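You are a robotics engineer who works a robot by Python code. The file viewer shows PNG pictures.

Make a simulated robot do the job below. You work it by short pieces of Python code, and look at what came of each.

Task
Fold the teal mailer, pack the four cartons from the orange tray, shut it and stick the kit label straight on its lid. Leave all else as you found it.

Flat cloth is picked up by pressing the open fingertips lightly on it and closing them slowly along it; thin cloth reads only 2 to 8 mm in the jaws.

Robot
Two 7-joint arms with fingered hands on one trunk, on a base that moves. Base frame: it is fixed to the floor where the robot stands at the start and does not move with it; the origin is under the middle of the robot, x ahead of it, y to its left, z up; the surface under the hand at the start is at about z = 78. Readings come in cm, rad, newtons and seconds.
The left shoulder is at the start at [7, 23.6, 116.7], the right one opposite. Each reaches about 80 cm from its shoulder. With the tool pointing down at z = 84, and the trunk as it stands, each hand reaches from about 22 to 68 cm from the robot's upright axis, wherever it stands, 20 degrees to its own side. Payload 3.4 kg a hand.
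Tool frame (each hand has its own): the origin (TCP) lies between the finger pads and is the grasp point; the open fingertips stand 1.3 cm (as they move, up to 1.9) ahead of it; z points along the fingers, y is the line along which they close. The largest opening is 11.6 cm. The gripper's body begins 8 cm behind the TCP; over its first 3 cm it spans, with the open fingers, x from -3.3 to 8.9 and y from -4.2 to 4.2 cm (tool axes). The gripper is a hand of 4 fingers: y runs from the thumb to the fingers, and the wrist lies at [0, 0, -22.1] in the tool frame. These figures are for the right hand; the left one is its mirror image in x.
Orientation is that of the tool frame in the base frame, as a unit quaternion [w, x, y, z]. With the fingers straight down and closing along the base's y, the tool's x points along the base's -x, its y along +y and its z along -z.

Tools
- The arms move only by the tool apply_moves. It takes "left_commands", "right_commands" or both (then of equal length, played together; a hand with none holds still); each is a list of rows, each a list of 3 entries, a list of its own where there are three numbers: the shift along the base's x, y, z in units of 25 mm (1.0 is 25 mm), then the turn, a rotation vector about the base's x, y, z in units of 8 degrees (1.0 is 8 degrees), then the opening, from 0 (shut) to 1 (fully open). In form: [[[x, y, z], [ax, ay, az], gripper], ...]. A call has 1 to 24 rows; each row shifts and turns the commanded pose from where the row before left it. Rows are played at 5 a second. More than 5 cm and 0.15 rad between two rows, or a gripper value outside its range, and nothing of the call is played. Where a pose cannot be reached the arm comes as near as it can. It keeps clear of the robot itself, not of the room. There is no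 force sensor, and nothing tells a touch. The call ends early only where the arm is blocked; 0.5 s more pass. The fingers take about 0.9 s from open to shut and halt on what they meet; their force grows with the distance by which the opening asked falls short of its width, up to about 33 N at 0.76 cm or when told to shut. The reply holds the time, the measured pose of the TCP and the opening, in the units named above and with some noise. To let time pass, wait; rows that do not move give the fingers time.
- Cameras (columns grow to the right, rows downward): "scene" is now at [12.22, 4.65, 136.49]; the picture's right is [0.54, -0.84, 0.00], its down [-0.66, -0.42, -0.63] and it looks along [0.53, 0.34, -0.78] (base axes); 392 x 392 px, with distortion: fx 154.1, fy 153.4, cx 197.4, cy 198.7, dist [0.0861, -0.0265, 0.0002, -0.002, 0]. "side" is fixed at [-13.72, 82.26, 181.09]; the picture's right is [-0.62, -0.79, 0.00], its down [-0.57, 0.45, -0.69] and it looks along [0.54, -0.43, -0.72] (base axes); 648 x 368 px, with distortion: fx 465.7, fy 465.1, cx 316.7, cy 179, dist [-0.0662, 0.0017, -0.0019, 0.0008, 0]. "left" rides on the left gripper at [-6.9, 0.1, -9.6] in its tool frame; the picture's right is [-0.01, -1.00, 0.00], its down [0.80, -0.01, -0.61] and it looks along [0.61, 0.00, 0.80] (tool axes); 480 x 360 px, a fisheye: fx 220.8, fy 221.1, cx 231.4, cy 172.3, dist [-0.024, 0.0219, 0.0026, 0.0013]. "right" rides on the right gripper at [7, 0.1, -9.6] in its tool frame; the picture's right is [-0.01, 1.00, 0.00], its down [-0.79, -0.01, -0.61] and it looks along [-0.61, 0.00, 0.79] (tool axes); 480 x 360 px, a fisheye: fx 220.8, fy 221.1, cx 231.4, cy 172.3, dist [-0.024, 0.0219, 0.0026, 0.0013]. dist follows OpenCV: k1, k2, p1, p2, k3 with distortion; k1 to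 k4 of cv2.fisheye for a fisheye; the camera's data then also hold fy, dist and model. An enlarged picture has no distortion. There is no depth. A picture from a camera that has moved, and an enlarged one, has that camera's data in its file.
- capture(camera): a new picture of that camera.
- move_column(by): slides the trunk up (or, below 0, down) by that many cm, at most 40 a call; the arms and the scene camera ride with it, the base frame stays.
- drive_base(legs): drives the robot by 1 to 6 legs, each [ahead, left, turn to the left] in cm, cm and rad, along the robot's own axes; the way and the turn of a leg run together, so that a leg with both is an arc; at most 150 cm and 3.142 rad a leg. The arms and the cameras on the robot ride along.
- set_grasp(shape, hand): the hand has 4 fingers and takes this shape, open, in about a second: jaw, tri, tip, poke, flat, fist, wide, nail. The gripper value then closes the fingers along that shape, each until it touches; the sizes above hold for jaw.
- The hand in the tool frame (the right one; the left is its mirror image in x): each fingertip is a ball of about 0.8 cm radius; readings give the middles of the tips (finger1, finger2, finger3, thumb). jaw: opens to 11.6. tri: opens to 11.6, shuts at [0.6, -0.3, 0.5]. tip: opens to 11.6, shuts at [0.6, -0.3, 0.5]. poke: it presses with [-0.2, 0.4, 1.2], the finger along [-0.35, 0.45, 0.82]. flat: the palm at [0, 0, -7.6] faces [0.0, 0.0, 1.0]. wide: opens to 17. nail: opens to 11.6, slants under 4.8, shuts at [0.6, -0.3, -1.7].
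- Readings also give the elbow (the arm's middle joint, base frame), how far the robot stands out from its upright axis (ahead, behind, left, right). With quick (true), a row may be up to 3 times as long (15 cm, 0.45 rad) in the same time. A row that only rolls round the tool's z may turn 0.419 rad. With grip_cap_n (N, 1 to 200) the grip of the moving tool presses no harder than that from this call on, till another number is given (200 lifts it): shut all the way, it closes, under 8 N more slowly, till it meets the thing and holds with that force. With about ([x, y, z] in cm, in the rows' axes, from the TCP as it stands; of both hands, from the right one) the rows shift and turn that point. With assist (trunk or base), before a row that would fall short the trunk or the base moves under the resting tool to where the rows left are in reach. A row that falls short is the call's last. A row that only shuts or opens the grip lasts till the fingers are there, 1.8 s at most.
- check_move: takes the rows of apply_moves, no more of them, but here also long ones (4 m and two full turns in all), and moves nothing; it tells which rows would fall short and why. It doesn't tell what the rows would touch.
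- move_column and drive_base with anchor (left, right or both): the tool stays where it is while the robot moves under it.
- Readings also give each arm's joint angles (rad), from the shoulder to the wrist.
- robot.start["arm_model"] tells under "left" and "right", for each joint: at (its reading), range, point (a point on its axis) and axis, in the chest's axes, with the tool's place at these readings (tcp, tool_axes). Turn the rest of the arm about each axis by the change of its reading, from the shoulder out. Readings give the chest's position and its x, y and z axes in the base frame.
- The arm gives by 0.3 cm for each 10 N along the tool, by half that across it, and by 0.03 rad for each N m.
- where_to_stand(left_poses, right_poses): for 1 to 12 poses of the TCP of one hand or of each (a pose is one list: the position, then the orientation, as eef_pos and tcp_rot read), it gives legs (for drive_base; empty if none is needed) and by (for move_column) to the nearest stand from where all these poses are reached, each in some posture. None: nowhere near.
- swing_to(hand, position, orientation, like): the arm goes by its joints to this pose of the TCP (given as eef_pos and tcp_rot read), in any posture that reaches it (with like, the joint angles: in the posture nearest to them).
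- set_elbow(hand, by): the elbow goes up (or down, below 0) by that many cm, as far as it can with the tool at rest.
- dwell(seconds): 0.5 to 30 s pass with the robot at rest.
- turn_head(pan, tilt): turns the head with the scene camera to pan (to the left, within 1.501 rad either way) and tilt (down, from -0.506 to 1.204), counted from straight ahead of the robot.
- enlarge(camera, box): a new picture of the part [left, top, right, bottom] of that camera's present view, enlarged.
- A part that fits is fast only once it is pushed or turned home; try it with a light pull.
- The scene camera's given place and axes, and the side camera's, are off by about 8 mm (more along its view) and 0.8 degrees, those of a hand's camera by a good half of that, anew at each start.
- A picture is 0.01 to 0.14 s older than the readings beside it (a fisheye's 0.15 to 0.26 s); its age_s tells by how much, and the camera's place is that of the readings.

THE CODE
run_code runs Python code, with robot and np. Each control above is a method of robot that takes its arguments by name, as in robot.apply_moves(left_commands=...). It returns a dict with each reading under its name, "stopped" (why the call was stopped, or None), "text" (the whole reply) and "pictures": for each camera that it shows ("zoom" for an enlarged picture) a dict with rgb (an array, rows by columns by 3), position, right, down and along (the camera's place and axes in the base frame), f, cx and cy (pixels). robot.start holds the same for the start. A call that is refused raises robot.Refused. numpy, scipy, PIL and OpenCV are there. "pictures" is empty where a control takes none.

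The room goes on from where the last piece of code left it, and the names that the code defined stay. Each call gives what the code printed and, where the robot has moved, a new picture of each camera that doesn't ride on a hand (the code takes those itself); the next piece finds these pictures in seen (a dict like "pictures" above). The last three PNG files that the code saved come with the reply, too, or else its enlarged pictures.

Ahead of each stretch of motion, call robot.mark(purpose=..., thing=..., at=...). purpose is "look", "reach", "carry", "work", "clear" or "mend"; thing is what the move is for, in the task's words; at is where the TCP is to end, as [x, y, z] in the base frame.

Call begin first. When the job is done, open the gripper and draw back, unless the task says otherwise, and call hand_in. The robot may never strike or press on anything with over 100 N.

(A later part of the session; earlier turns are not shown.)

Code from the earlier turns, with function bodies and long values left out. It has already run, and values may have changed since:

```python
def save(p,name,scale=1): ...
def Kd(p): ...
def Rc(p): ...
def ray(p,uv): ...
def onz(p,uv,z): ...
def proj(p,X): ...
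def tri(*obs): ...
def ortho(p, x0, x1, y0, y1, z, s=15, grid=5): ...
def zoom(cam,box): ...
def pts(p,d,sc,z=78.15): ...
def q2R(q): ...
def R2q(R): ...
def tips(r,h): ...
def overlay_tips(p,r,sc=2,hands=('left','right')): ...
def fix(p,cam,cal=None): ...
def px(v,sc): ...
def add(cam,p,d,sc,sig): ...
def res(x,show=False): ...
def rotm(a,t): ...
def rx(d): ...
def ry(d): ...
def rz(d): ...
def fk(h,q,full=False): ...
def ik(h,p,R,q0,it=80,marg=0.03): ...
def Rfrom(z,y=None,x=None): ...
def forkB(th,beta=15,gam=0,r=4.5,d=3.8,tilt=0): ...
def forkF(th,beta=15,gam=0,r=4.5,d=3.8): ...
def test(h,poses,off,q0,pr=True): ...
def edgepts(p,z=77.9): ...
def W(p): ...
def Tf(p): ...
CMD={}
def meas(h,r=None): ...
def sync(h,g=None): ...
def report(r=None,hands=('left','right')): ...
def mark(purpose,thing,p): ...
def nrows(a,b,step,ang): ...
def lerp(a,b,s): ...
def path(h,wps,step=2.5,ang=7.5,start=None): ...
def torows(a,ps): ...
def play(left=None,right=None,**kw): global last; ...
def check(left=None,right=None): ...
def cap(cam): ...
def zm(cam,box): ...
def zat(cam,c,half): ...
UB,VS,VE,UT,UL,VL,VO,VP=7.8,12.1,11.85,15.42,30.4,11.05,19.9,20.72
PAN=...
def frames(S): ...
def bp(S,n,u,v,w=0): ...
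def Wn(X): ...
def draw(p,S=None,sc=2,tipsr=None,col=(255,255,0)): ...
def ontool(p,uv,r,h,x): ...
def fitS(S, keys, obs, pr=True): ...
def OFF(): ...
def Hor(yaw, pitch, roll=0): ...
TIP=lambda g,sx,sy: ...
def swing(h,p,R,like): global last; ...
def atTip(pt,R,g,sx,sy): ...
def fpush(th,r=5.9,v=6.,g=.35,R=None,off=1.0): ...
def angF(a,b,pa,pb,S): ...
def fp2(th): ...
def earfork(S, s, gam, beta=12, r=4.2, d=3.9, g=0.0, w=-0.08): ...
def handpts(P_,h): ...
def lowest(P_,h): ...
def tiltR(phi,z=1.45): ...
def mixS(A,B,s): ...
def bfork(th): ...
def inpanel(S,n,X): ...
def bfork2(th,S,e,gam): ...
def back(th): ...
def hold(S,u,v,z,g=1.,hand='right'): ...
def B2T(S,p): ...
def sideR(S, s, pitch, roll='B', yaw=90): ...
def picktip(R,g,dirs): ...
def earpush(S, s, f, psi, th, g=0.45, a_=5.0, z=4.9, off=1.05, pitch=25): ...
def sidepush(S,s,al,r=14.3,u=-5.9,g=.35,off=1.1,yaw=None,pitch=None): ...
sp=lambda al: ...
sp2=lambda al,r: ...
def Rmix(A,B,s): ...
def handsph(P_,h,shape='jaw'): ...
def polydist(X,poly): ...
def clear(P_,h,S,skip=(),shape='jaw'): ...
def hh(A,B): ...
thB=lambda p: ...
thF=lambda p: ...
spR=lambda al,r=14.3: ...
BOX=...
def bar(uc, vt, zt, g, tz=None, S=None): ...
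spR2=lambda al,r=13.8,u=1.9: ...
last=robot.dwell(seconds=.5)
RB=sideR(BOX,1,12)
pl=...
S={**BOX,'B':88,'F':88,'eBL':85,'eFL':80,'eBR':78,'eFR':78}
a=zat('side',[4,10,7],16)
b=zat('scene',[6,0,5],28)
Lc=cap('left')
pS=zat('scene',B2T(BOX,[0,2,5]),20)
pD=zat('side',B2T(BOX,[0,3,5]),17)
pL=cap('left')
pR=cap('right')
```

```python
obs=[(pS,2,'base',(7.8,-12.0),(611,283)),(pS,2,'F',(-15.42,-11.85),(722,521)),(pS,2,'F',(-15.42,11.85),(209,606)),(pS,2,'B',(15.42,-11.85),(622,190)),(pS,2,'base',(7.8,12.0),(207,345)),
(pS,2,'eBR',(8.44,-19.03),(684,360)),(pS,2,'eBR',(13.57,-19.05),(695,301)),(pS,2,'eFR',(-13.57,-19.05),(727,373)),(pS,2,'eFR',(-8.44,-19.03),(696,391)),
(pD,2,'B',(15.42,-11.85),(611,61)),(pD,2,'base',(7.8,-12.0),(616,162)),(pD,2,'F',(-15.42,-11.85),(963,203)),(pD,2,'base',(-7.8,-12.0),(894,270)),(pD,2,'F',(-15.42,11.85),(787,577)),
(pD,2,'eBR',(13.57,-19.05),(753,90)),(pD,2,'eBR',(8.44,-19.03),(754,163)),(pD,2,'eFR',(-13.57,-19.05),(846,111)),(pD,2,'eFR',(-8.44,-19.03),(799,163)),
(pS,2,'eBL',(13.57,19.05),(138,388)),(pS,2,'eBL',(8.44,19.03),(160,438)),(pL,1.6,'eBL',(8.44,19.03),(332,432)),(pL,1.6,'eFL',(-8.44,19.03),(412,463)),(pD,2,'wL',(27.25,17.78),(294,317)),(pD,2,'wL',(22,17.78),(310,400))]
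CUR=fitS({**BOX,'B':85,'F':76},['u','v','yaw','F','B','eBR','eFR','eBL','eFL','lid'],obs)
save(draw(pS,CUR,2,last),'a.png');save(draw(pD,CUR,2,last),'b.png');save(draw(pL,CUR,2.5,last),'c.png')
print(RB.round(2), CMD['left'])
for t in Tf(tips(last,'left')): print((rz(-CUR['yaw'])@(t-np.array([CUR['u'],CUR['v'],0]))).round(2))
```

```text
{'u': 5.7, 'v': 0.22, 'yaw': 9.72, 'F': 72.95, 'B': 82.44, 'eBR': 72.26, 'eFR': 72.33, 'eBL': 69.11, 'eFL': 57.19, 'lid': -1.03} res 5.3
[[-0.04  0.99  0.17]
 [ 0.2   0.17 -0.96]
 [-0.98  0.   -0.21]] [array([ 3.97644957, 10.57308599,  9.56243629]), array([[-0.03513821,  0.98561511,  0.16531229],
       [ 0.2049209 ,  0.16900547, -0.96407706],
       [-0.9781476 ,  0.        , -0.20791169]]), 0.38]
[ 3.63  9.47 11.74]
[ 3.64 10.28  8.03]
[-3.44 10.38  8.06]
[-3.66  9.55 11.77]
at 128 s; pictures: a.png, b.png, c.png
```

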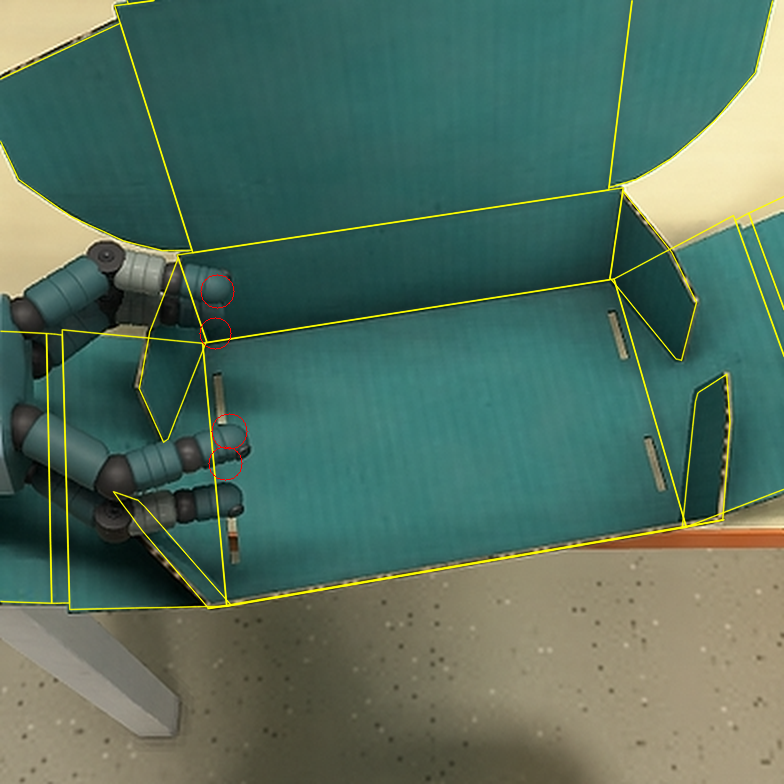

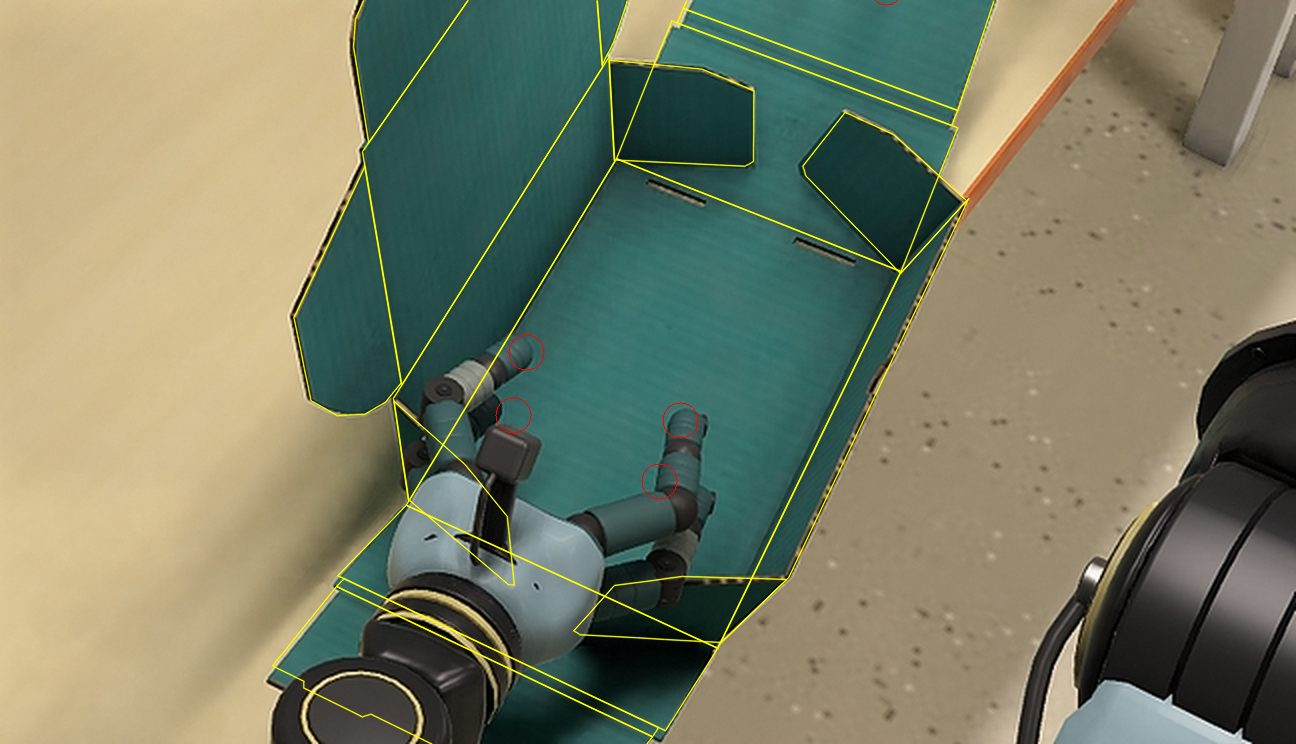

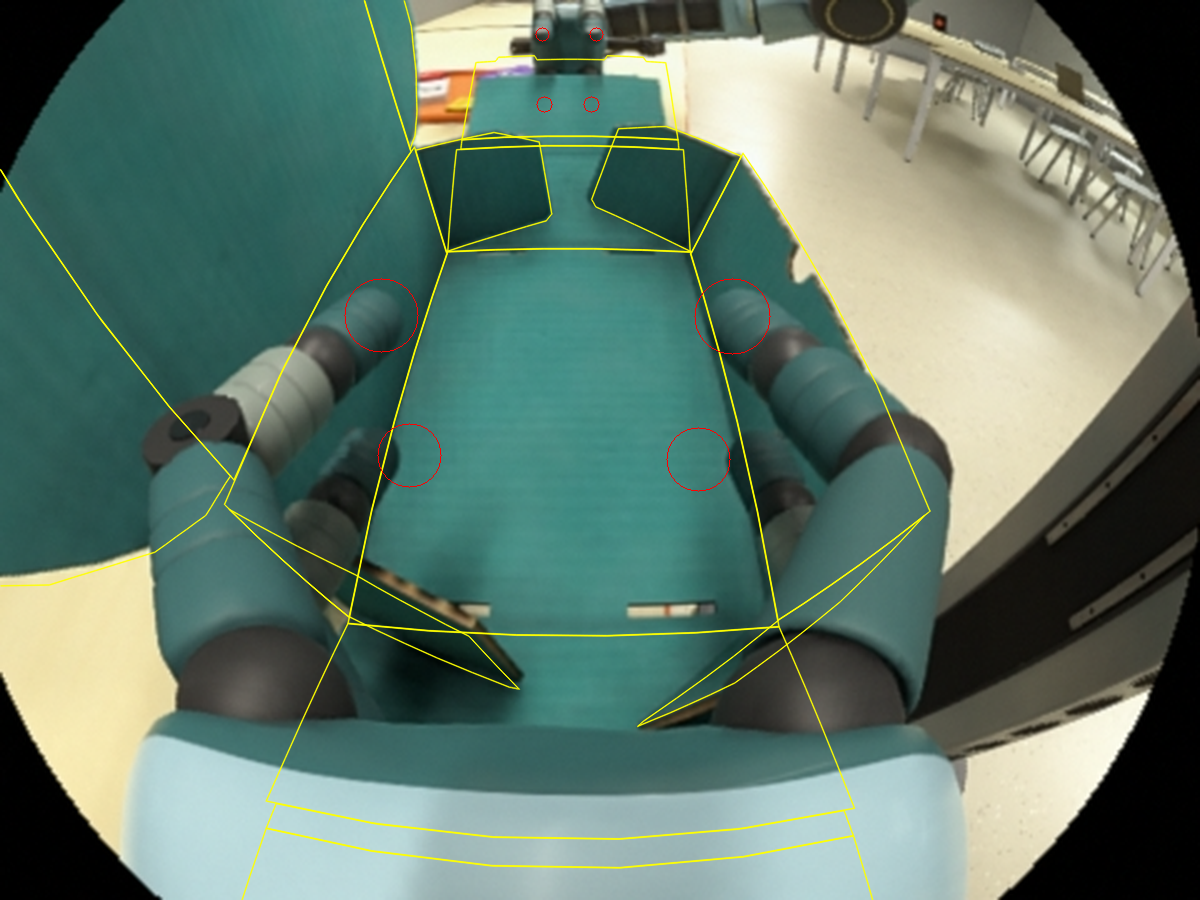

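```python
BOX.update(u=5.72,v=.22,yaw=9.72)
CUR.update(u=5.72,oR=31,oL=22)
def toB(p,S=None):
    S=S or BOX; return rz(-S['yaw'])@(np.array(p)-np.array([S['u'],S['v'],0]))
def frontpush(Fa,v=-8.5,h=6.2,off=1.0,yaw=68,g=.35):
    R=sideR(BOX,-1,0,'A',yaw); t=picktip(R,g,[1,0,-1])
    return [bp({**BOX,'F':Fa},'F',-7.8-h,v,-off)-R@t,R,g]
print(toB(CMD['right'][0]))
R80=sideR(BOX,-1,0,'A',82); R90=sideR(BOX,-1,0,'A',90)
wR=[(B2T(BOX,[-8.5,-25.6,8.9]),sideR(BOX,-1,0,'A',86)),(B2T(BOX,[-12.6,-22,8.9]),sideR(BOX,-1,0,'A',78)),(B2T(BOX,[-14,-14,8.9]),sideR(BOX,-1,0,'A',70)),frontpush(70,off=1.3)]
PR=path('right',wR,step=2.5)
PR2=path('right',[frontpush(82),frontpush(92)],step=.8,start=PR[-1])
for P in PR+PR2: print(toB(P[0]).round(1),clear(P,'right',CUR),lowest(P,'right'))
check(right=PR+PR2)
```

```text
[  0.0356202  -24.99065881   9.2446414 ]
[ -2.1 -25.1   9.2] (0.2, 'iR', 'tip') 3.6
[ -4.2 -25.3   9.1] (0.3, 'iR', 'tip') 3.51
[ -6.4 -25.4   9. ] (0.5, 'iR', 'tip') 3.43
[ -8.5 -25.6   8.9] (0.7, 'iR', 'tip') 3.34
[ -9.9 -24.4   8.9] (0.3, 'iR', 'tip') 3.34
[-11.2 -23.2   8.9] (1.1, 'iR', 'tip') 3.34
[-12.6 -22.    8.9] (2.3, 'iR', 'tip') 3.34
[-13.  -20.    8.9] (2.7, 'iR', 'tip') 3.34
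[-13.3 -18.    8.9] (3.1, 'oR', 'tip') 3.34
[-13.6 -16.    8.9] (3.6, 'eFR', 'tip') 3.34
[-14.  -14.    8.9] (2.2, 'eFR', 'tip') 3.34
[-13.7 -12.1   8.8] (1.1, 'F', 'tip') 3.2
[-13.4 -10.2   8.6] (0.8, 'F', 'tip') 3.05
[-13.1  -8.3   8.5] (0.5, 'F', 'tip') 2.9
[-12.6  -8.3   8.7] (0.0, 'F', 'tip') 3.11
[-12.1  -8.3   8.9] (-0.5, 'F', 'tip') 3.32
[-11.6  -8.3   9.1] (-0.9, 'F', 'tip') 3.52
[-11.1  -8.3   9.2] (-0.9, 'F', 'fin') 3.64
[-10.5  -8.3   9.3] (-0.8, 'F', 'fin') 3.75
every row is in reach
right fingertips at the last pose, as now bent (base frame): [[25.7, 12.2, 90.0], [29.5, 12.3, 90.0], [29.5, 12.4, 84.3], [25.8, 12.3, 84.3]]
at 128 s; pictures: scene, side
```

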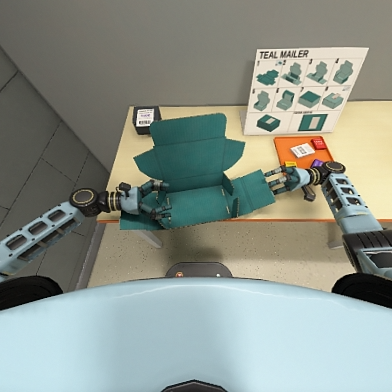

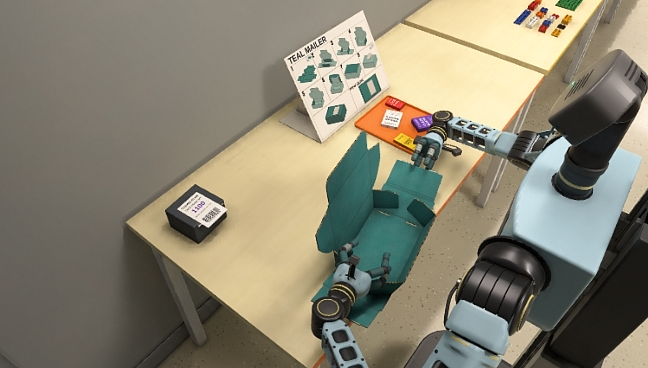

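```python
wR=[(B2T(BOX,[-9.6,-25.8,9.0]),sideR(BOX,-1,0,'A',86)),(B2T(BOX,[-13,-22.5,9.0]),sideR(BOX,-1,0,'A',78)),(B2T(BOX,[-14,-14,9.0]),sideR(BOX,-1,0,'A',70)),frontpush(72,h=6.6,off=1.3)]
PR=path('right',wR,step=2.5)
PR2=path('right',[frontpush(82,h=6.4),frontpush(91,h=6.3)],step=.7,start=PR[-1])
mark('work','front wall of the mailer',PR2[-1][0])
L0=CMD['left']; L1=[L0[0]+np.array([0,0,-.3]),L0[1],L0[2]]
PL=[L0]*(len(PR)+len(PR2)-2)+[lerp(L0,L1,.5),L1]
play(left=PL,right=PR+PR2); report()
pS=zat('scene',B2T(BOX,[0,2,5]),20); pD=zat('side',B2T(BOX,[0,3,5]),17); pL=cap('left'); pR=cap('right')
S_={**CUR,'F':90,'B':86}
save(draw(pS,S_,2,last),'a.png'); save(draw(pD,S_,2,last),'b.png'); save(np.concatenate([pL['rgb'],pR['rgb']],1),'c.png',1.6)
```

```text
left p [ 3.97 10.57  9.64] err [-0.01 -0.01  0.38] rot err [ 0.6 -0.8  0. ] w 6.47 q [-0.173, 0.99, -0.384, 1.988, 2.264, -0.81, -0.098]
   tips [[8.08, 10.39, 11.5], [7.99, 11.09, 7.73], [0.0, 9.73, 7.61], [0.23, 8.95, 11.25]]
right p [-3.42 -9.66  9.5 ] err [-0.05  0.05  0.1 ] rot err [-0.2  0.  -0.1] w 3.96 q [-0.62, 0.485, 0.012, 2.053, 2.053, -1.152, -1.763]
   tips [[-5.29, -8.86, 12.32], [-1.49, -9.63, 12.27], [-1.44, -9.6, 6.67], [-5.01, -8.84, 6.6]]
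t 133.2 chest [-32.3  -0.   38.8]
at 133 s; pictures: scene, side, a.png, b.png, c.png
```

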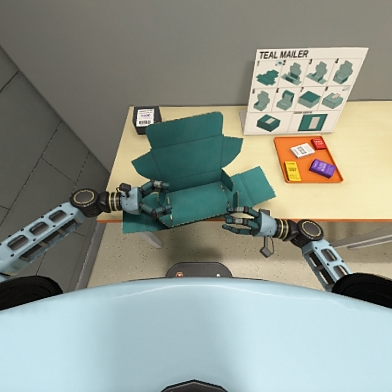

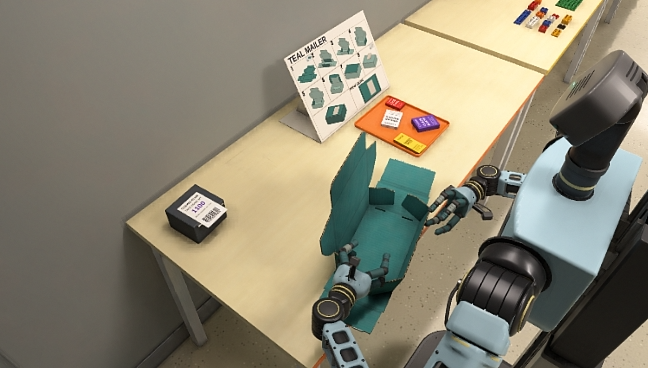

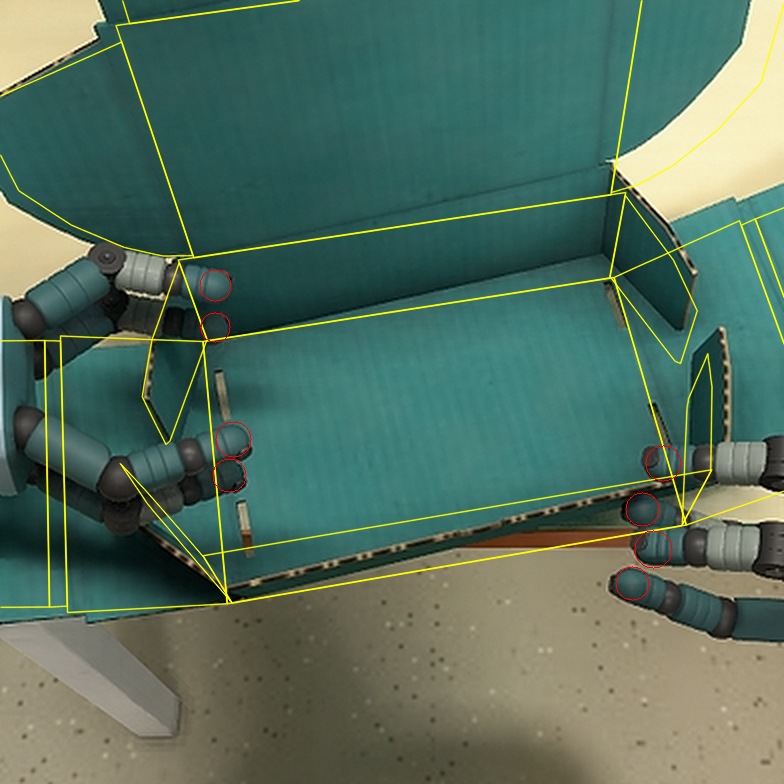

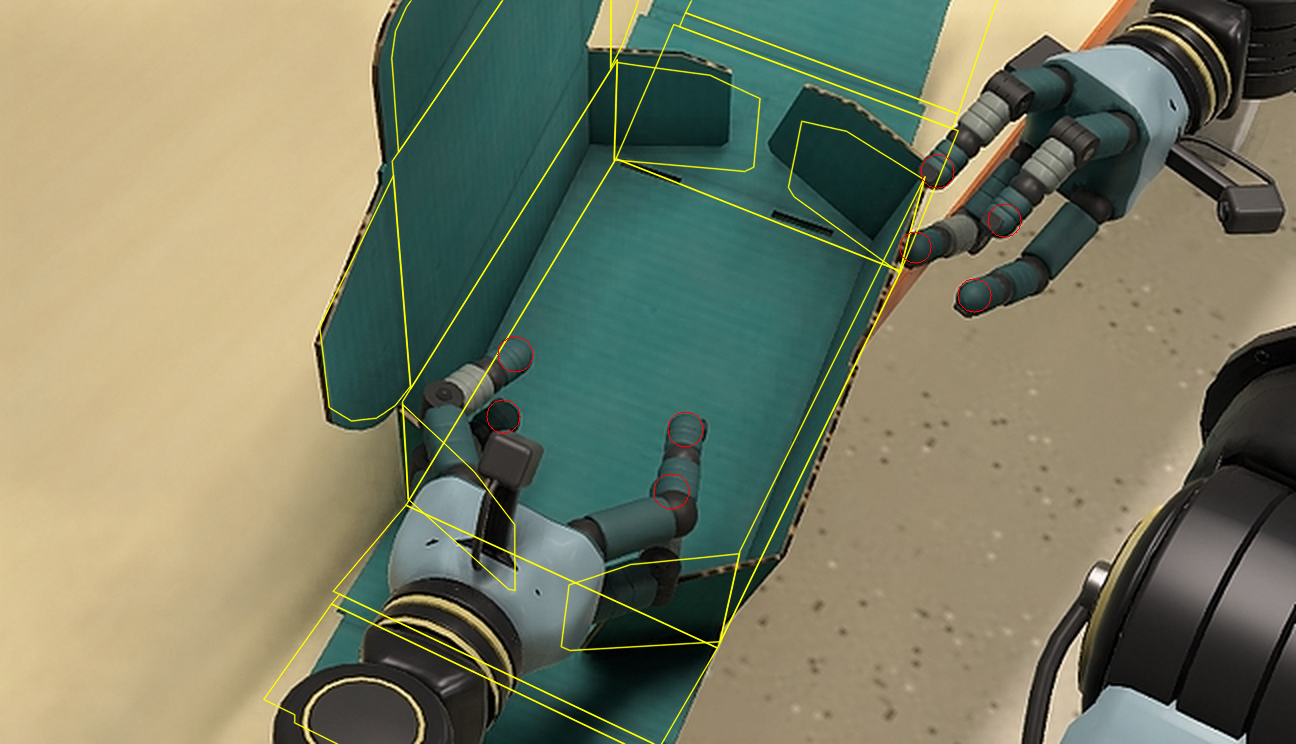

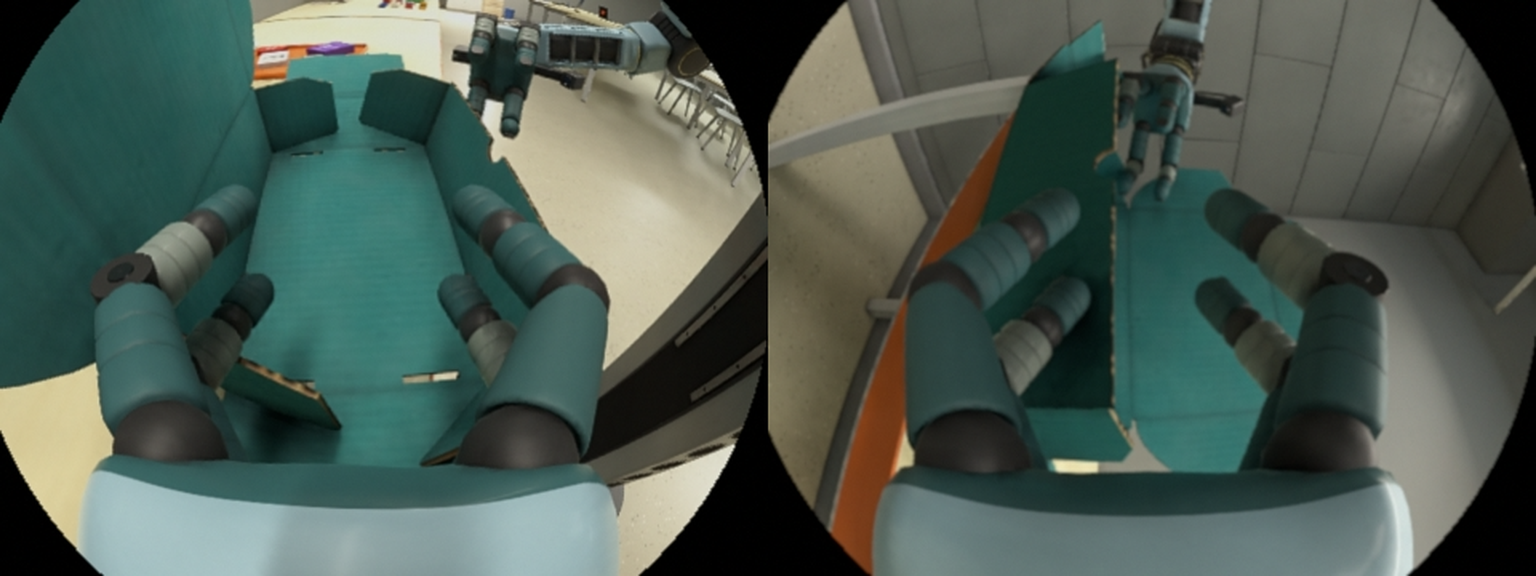

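```python
obs=[(pS,2,'base',(7.8,-12.0),(605,253)),(pS,2,'F',(-15.42,11.85),(229,591)),(pS,2,'B',(15.42,-11.85),(613,166)),
(pS,2,'eBR',(8.44,-19.03),(684,329)),(pS,2,'eBR',(13.57,-19.05),(695,268)),(pS,2,'eFR',(-13.57,-19.05),(723,328)),(pS,2,'eFR',(-8.44,-19.03),(693,357)),
(pD,2,'B',(15.42,-11.85),(589,48)),(pD,2,'base',(7.8,-12.0),(590,144)),(pD,2,'base',(-7.8,-12.0),(873,241)),(pD,2,'F',(-15.42,11.85),(782,556)),
(pD,2,'eBR',(13.57,-19.05),(730,71)),(pD,2,'eBR',(8.44,-19.03),(728,143)),(pD,2,'eFR',(-13.57,-19.05),(806,87)),(pD,2,'eFR',(-8.44,-19.03),(768,144)),
(pS,2,'eBL',(13.57,19.05),(147,398)),(pL,1.6,'eBL',(8.44,19.03),(340,427)),(pL,1.6,'eFL',(-8.44,19.03),(422,462)),(pD,2,'wL',(27.25,17.78),(317,345)),(pD,2,'wL',(22,17.78),(330,420))]
CUR=fitS({**CUR,'yaw':13},['u','v','yaw','F','B','eBR','eFR','eBL','eFL','lid'],obs)
save(draw(pS,CUR,2,last),'a.png');save(draw(pD,CUR,2,last),'b.png');save(draw(pR,CUR,2.5,last),'c.png')
for h in ('left','right'):
  for t in Tf(tips(last,h)): print(h,toB(t,CUR).round(2))
```

```text
{'u': 6.66, 'v': -0.08, 'yaw': 13.81, 'F': 75.79, 'B': 85.42, 'eBR': 68.71, 'eFR': 72.34, 'eBL': 71.38, 'eFL': 52.32, 'lid': -1.97} res 7.0
left [ 3.88  9.83 11.5 ]
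left [ 3.96 10.53  7.73]
left [-4.12 11.12  7.61]
left [-4.09 10.31 11.25]
right [-13.7   -5.67  12.32]
right [-10.19  -7.33  12.27]
right [-10.14  -7.31   6.67]
right [-13.42  -5.72   6.6 ]
at 133 s; pictures: a.png, b.png, c.png
```

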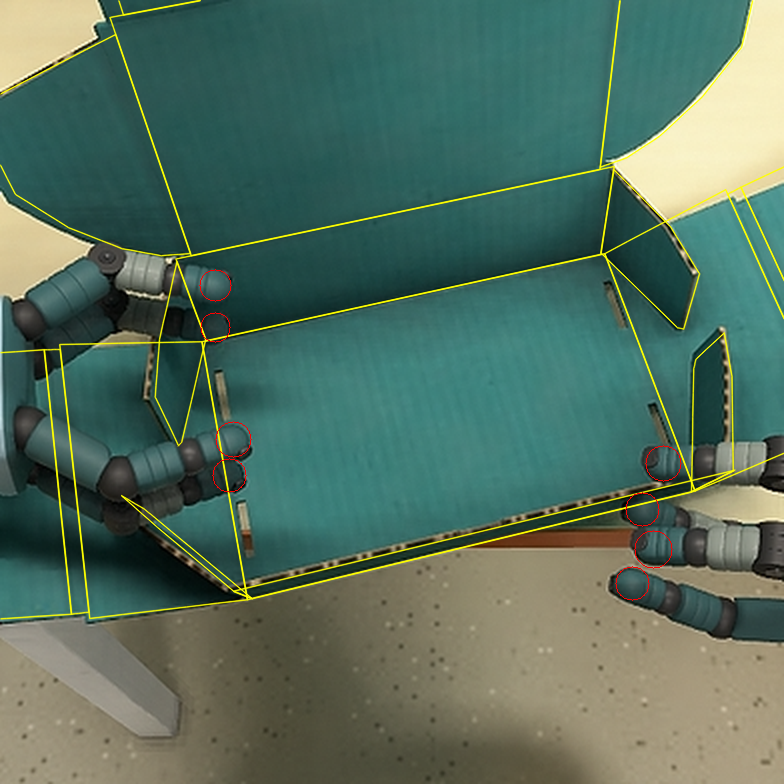

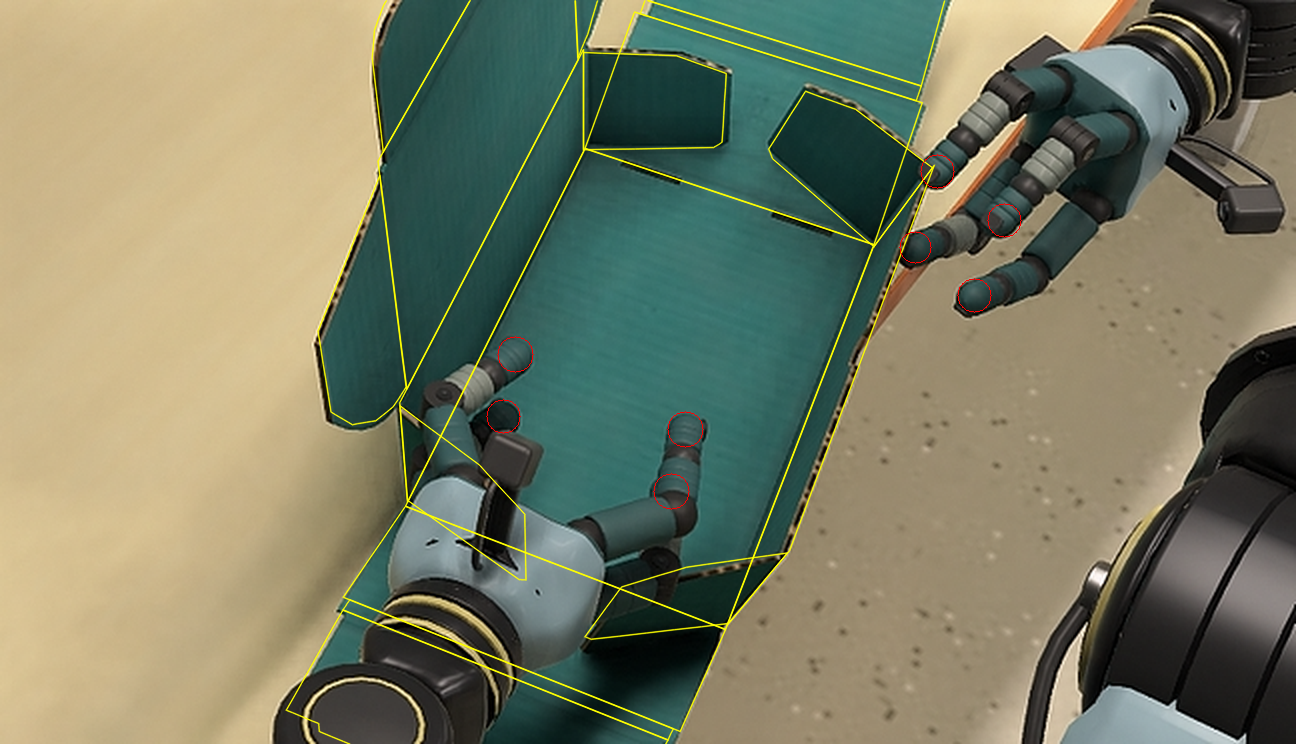

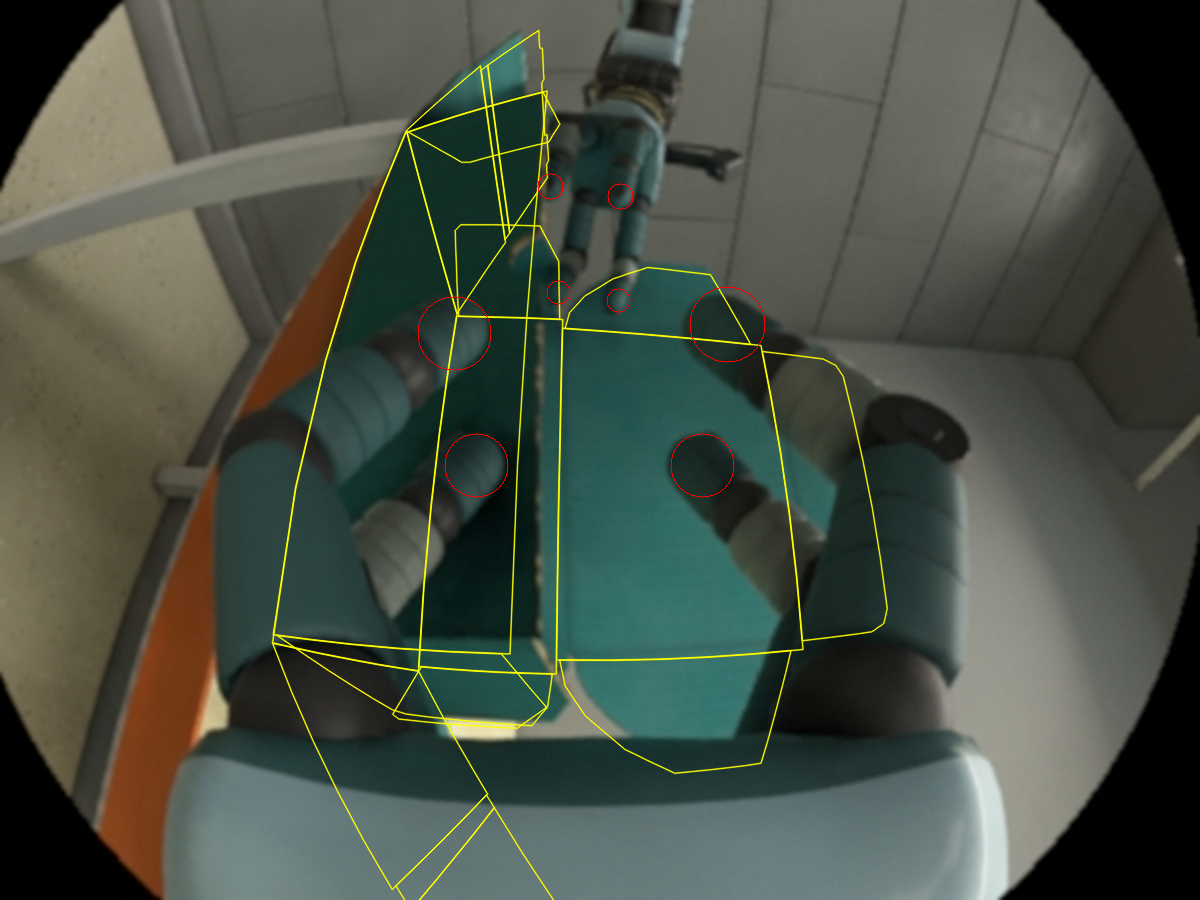

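```python
save(pR,'a.png',2.5)
q=zat('right',B2T(CUR,[-8,-10,3]),9); save(draw(q,CUR,2,last),'b.png'); save(q,'c.png',2)
```

```text
at 133 s; pictures: a.png, b.png, c.png
```

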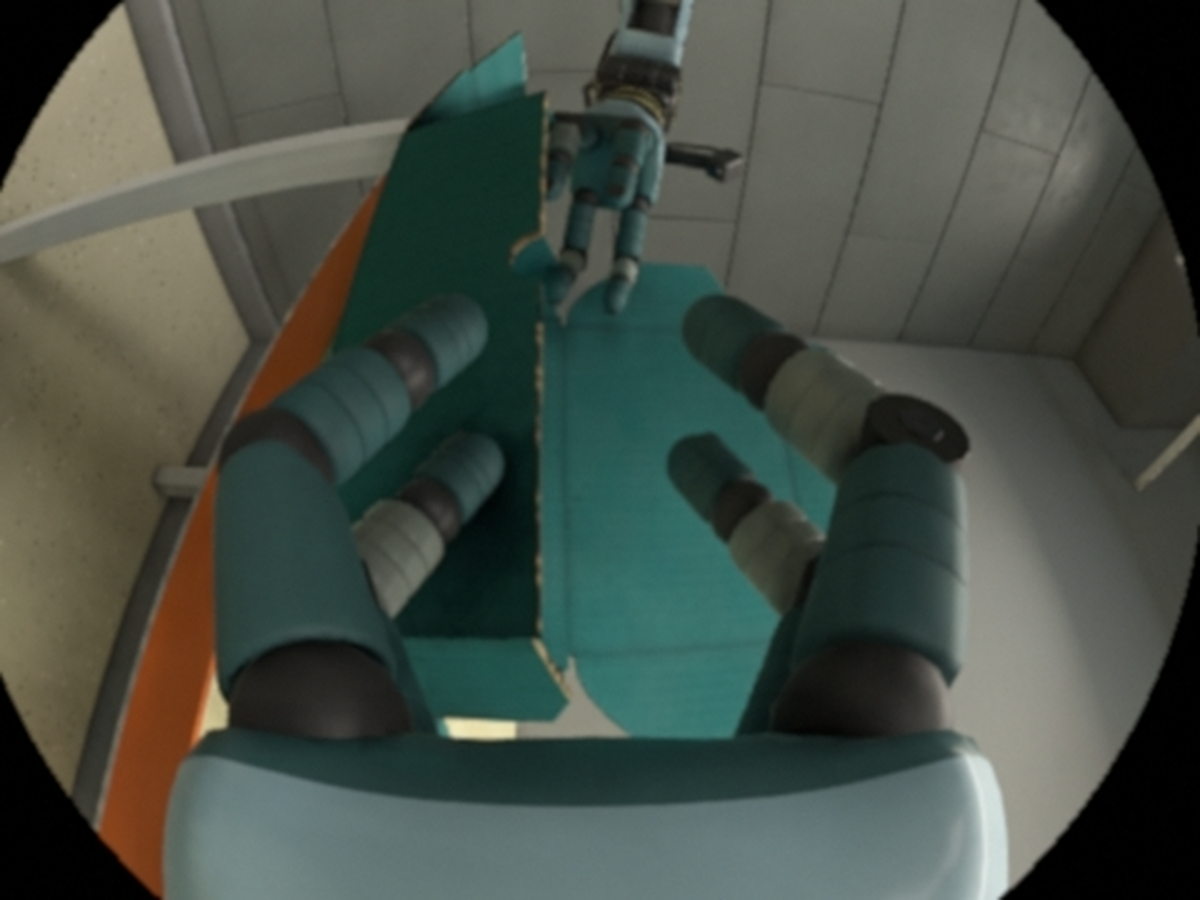

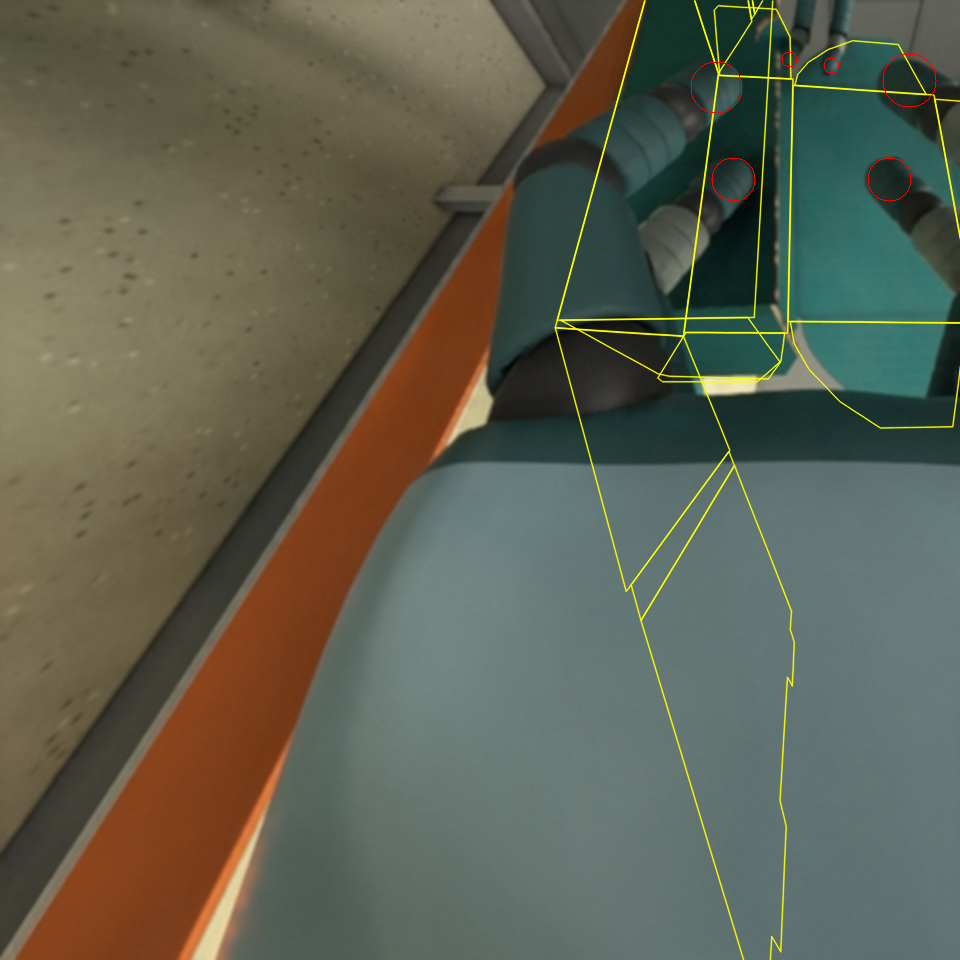

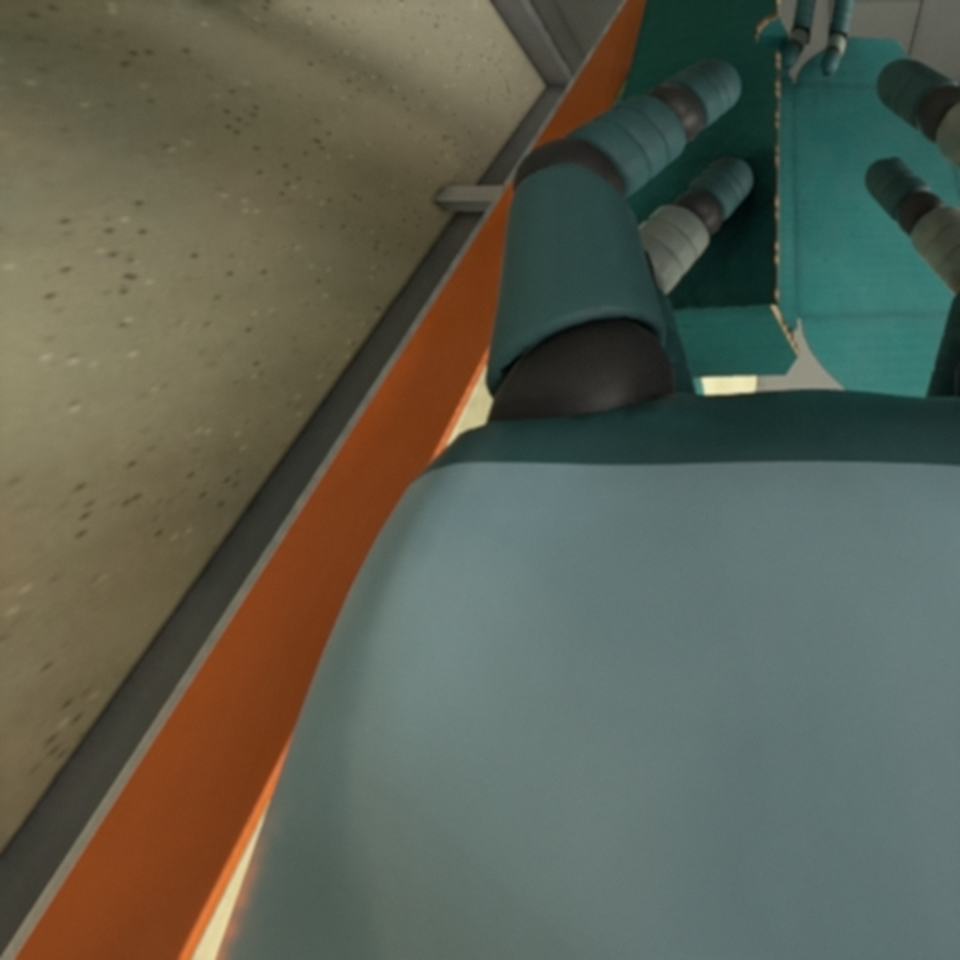

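```python
def frames(S):
    R=rz(S['yaw']);t=np.array([S['u'],S['v'],S.get('z',.13)])
    ro=S.get('roll',0)   # >0: right side lifted about the left edge; <0: left side lifted about the right edge
    if ro:
        e=np.array([0,12.1*np.sign(ro),0]); Rr=rx(-ro); t=t+R@(e-Rr@e); R=R@Rr
    Tl=ry(-S.get('tilt',0)); F={'base':(Tl@R,Tl@t)}
    for n,(par,pt,ax,poly) in PAN.items():
        if par is None: continue
        Rp,tp=F[par];Ri=rotm([*ax,0],np.radians(S.get(n,0)));p=np.array([*pt,0.]);F[n]=(Rp@Ri,tp+Rp@(p-Ri@p))
    return F
obs2=obs+[(pR,2.5,'F',(-15.42,-11.85),(538,638)),(pR,2.5,'F',(-15.42,11.85),(545,93)),(pR,2.5,'base',(-7.8,12),(408,133)),(pR,2.5,'B',(15.42,-11.85),(570,657)),(pR,2.5,'B',(15.42,11.85),(562,325)),(pR,2.5,'eFR',(-13.57,-19.05),(553,719)),(pR,2.5,'iL',(-7.07,28),(522,35))]
CUR=fitS({**CUR,'roll':.5},['u','v','yaw','roll','F','B','eBR','eFR','eBL','eFL','lid','oL'],obs2)
save(draw(pS,CUR,2,last),'a.png');save(draw(pD,CUR,2,last),'b.png');save(draw(pR,CUR,2.5,last),'c.png')
for h in ('left','right'):
  for t in Tf(tips(last,h)): print(h,toB(t,CUR).round(2))
```

```text
{'u': 6.57, 'v': -0.05, 'yaw': 13.29, 'roll': 1.53, 'F': 76.37, 'B': 85.69, 'eBR': 70.57, 'eFR': 72.81, 'eBL': 72.33, 'eFL': 53.13, 'lid': -0.9, 'oL': 18.93} res 5.3
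left [ 3.87  9.81 11.5 ]
left [ 3.94 10.51  7.73]
left [-4.14 11.03  7.61]
left [-4.1  10.22 11.25]
right [-13.57  -5.84  12.32]
right [-10.04  -7.47  12.27]
right [-9.99 -7.46  6.67]
right [-13.29  -5.89   6.6 ]
at 133 s; pictures: a.png, b.png, c.png
```

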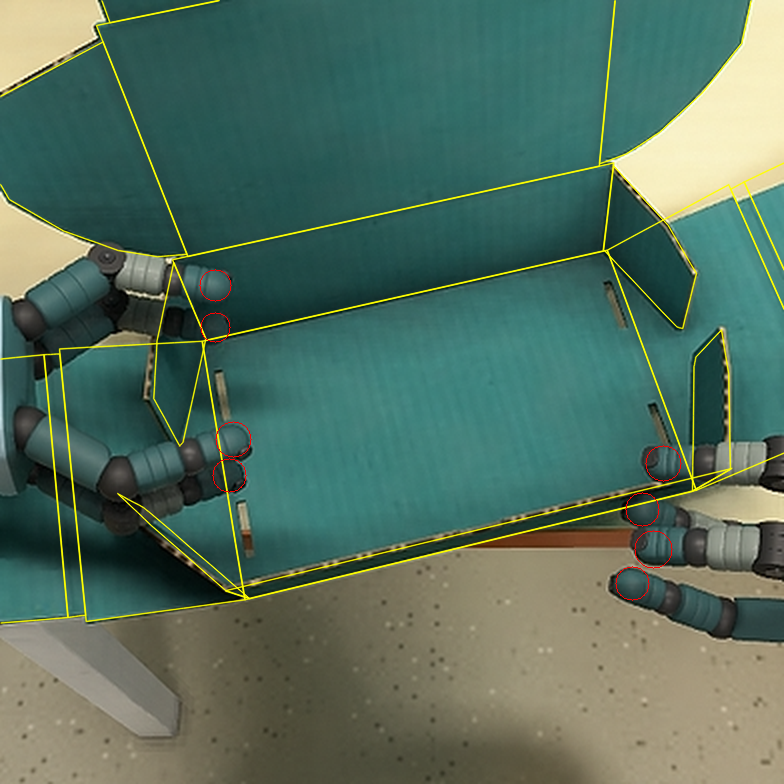

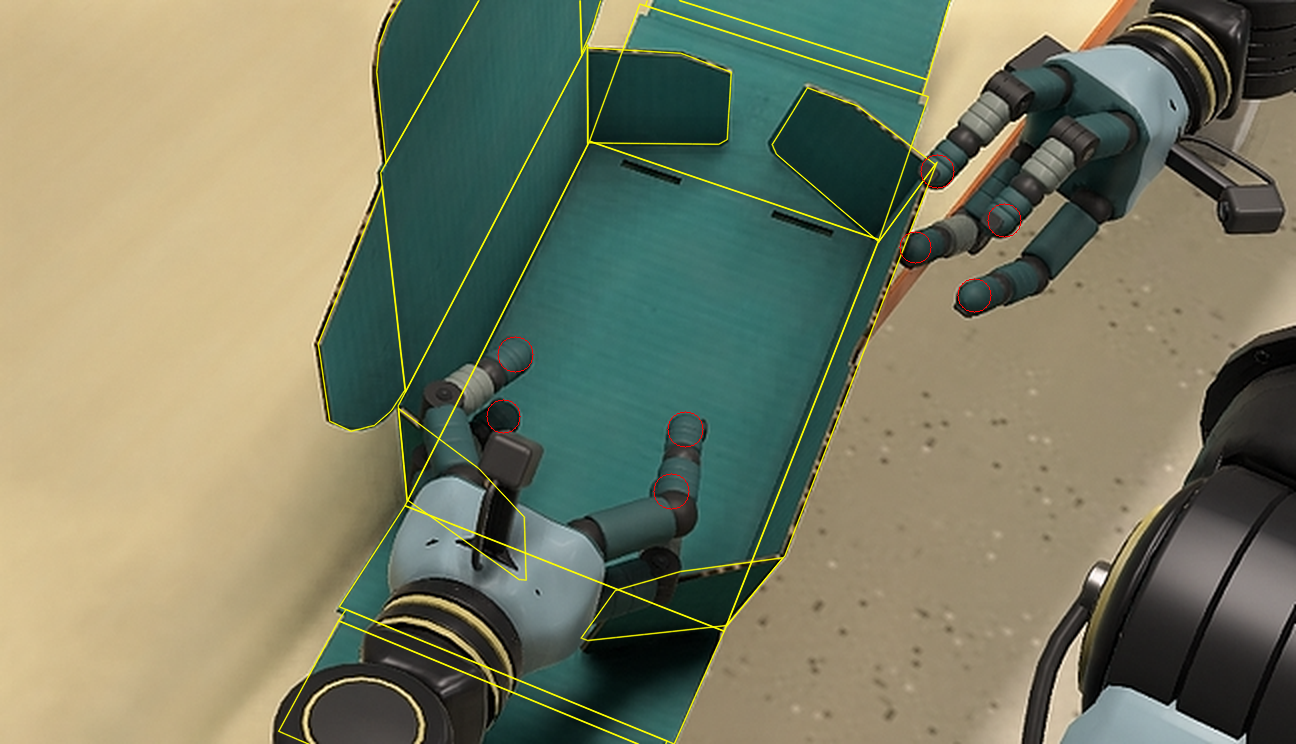

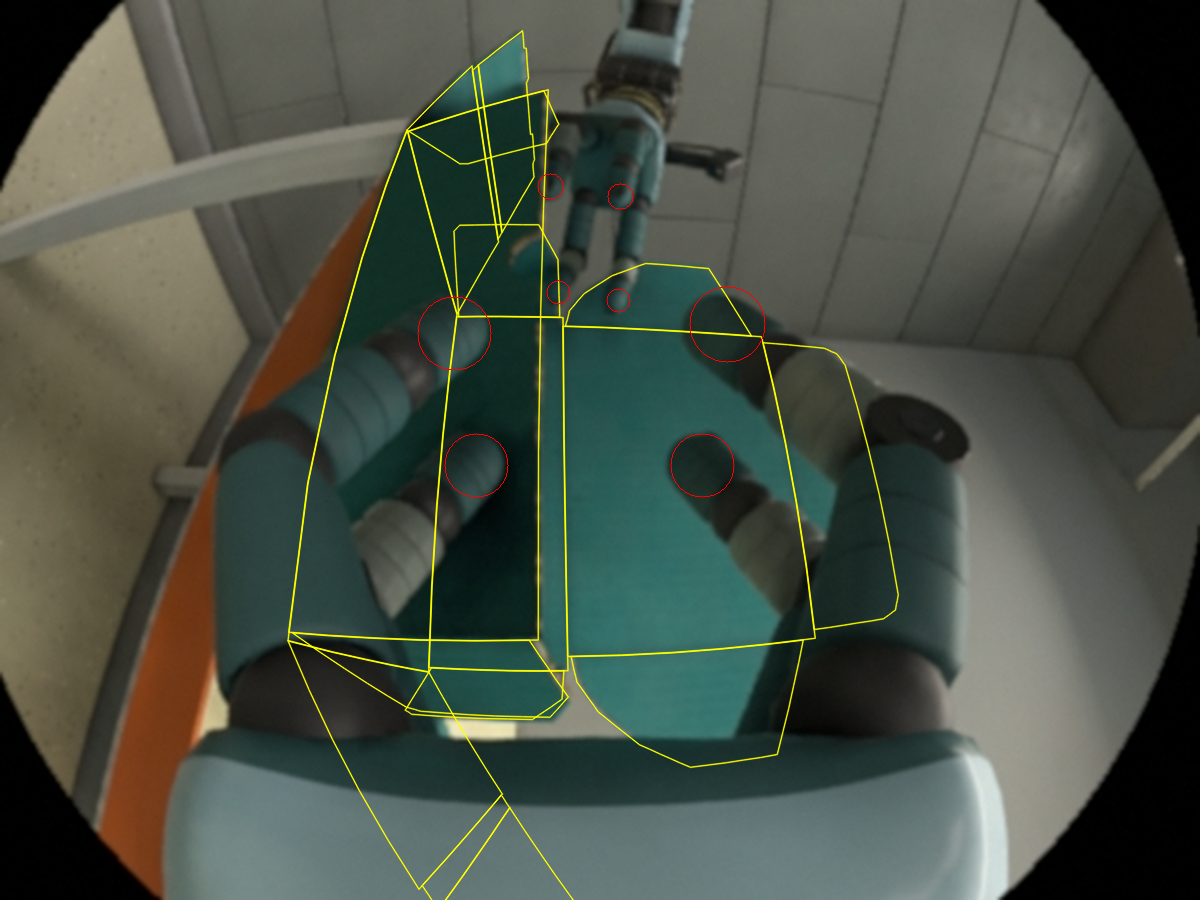

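```python
BOX.update(u=6.57,v=-.05,yaw=13.3)
def rot_about(P,c,axis,deg):
    Q=rotm(axis,np.radians(deg)); return [c+Q@(P[0]-c),Q@P[1],P[2]]
cB=B2T(BOX,[4.6,13,7.65]); axv=rz(9.73)@np.array([0,1.,0])
L0=[x.copy() if hasattr(x,'copy') else x for x in CMD['left']]
Lup=rot_about(L0,cB,axv,7)
PR=path('right',[frontpush(73,v=-4.5,h=6.6,off=1.25,yaw=66),frontpush(73,v=7,h=6.6,off=1.25,yaw=66),frontpush(76,v=9,h=6.6,off=1.0,yaw=66)],step=2.5)
PR2=path('right',[frontpush(78,v=9,h=6.6,yaw=66)+[2],frontpush(91,v=9,h=6.5,yaw=66)+[4]],start=PR[-1])
PL=[L0]*len(PR)+[lerp(L0,Lup,t) for t in (.5,1)]
print(len(PR),len(PR2)); print([hh(Lup,p) for p in PR2[-1:]])
check(left=PL,right=PR+PR2)
```

```text
8 6
[(4.4, 'tip', 'tip')]
every row is in reach
left fingertips at the last pose, as now bent (base frame): [[34.2, 34.2, 89.0], [33.5, 34.8, 85.3], [26.2, 31.6, 86.3], [26.9, 31.1, 90.0]]
right fingertips at the last pose, as now bent (base frame): [[19.2, 27.4, 90.3], [23.0, 27.6, 90.4], [23.0, 27.7, 84.8], [19.3, 27.5, 84.6]]
at 133 s; pictures: scene, side
```

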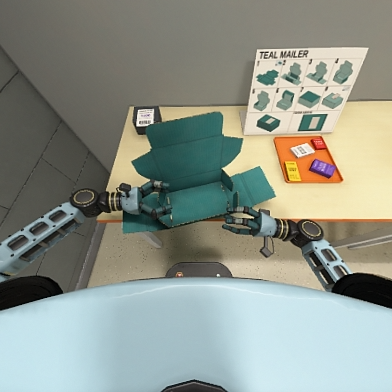

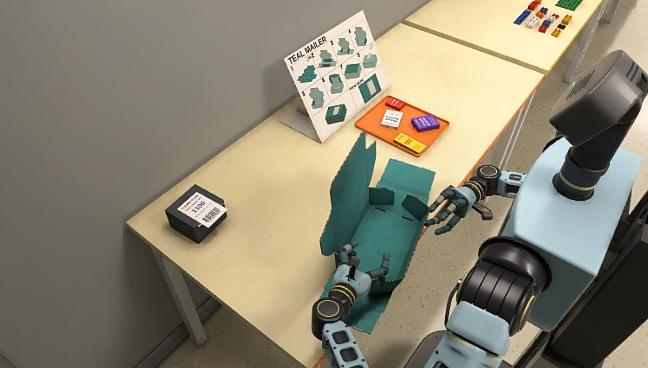

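```python
mark('work','front wall of the mailer',PR2[-1][0])
play(left=PL,right=PR+PR2); report()
def look(S_,c=[0,2,5],h1=20,h2=17):
    global pS,pD,pL,pR
    pS=zat('scene',B2T(BOX,c),h1); pD=zat('side',B2T(BOX,c),h2); pL=cap('left'); pR=cap('right')
    save(draw(pS,S_,2,last),'a.png'); save(draw(pD,S_,2,last),'b.png'); save(np.concatenate([pL['rgb'],pR['rgb']],1),'c.png',1.6)
look({**CUR,'F':90,'eFL':68})
```

```text
left p [ 4.15 10.61 10.15] err [-0.06 -0.01  0.35] rot err [ 0.2 -0.8 -0. ] w 6.49 q [-0.115, 1.019, -0.431, 1.976, 2.314, -0.822, 0.009]
   tips [[8.45, 10.47, 11.51], [7.91, 11.07, 7.76], [-0.03, 9.73, 8.63], [0.62, 9.05, 12.24]]
right p [-5.83  6.72  9.61] err [0.08 0.15 0.01] rot err [-0.1  0.1  0.2] w 3.99 q [-0.51, 0.288, -0.445, 2.091, 1.634, -0.864, -1.646]
   tips [[-7.72, 7.46, 12.43], [-3.9, 6.82, 12.38], [-3.91, 6.85, 6.7], [-7.45, 7.49, 6.71]]
t 136.6 chest [-32.4   0.   38.8]
at 137 s; pictures: scene, side, a.png, b.png, c.png
```

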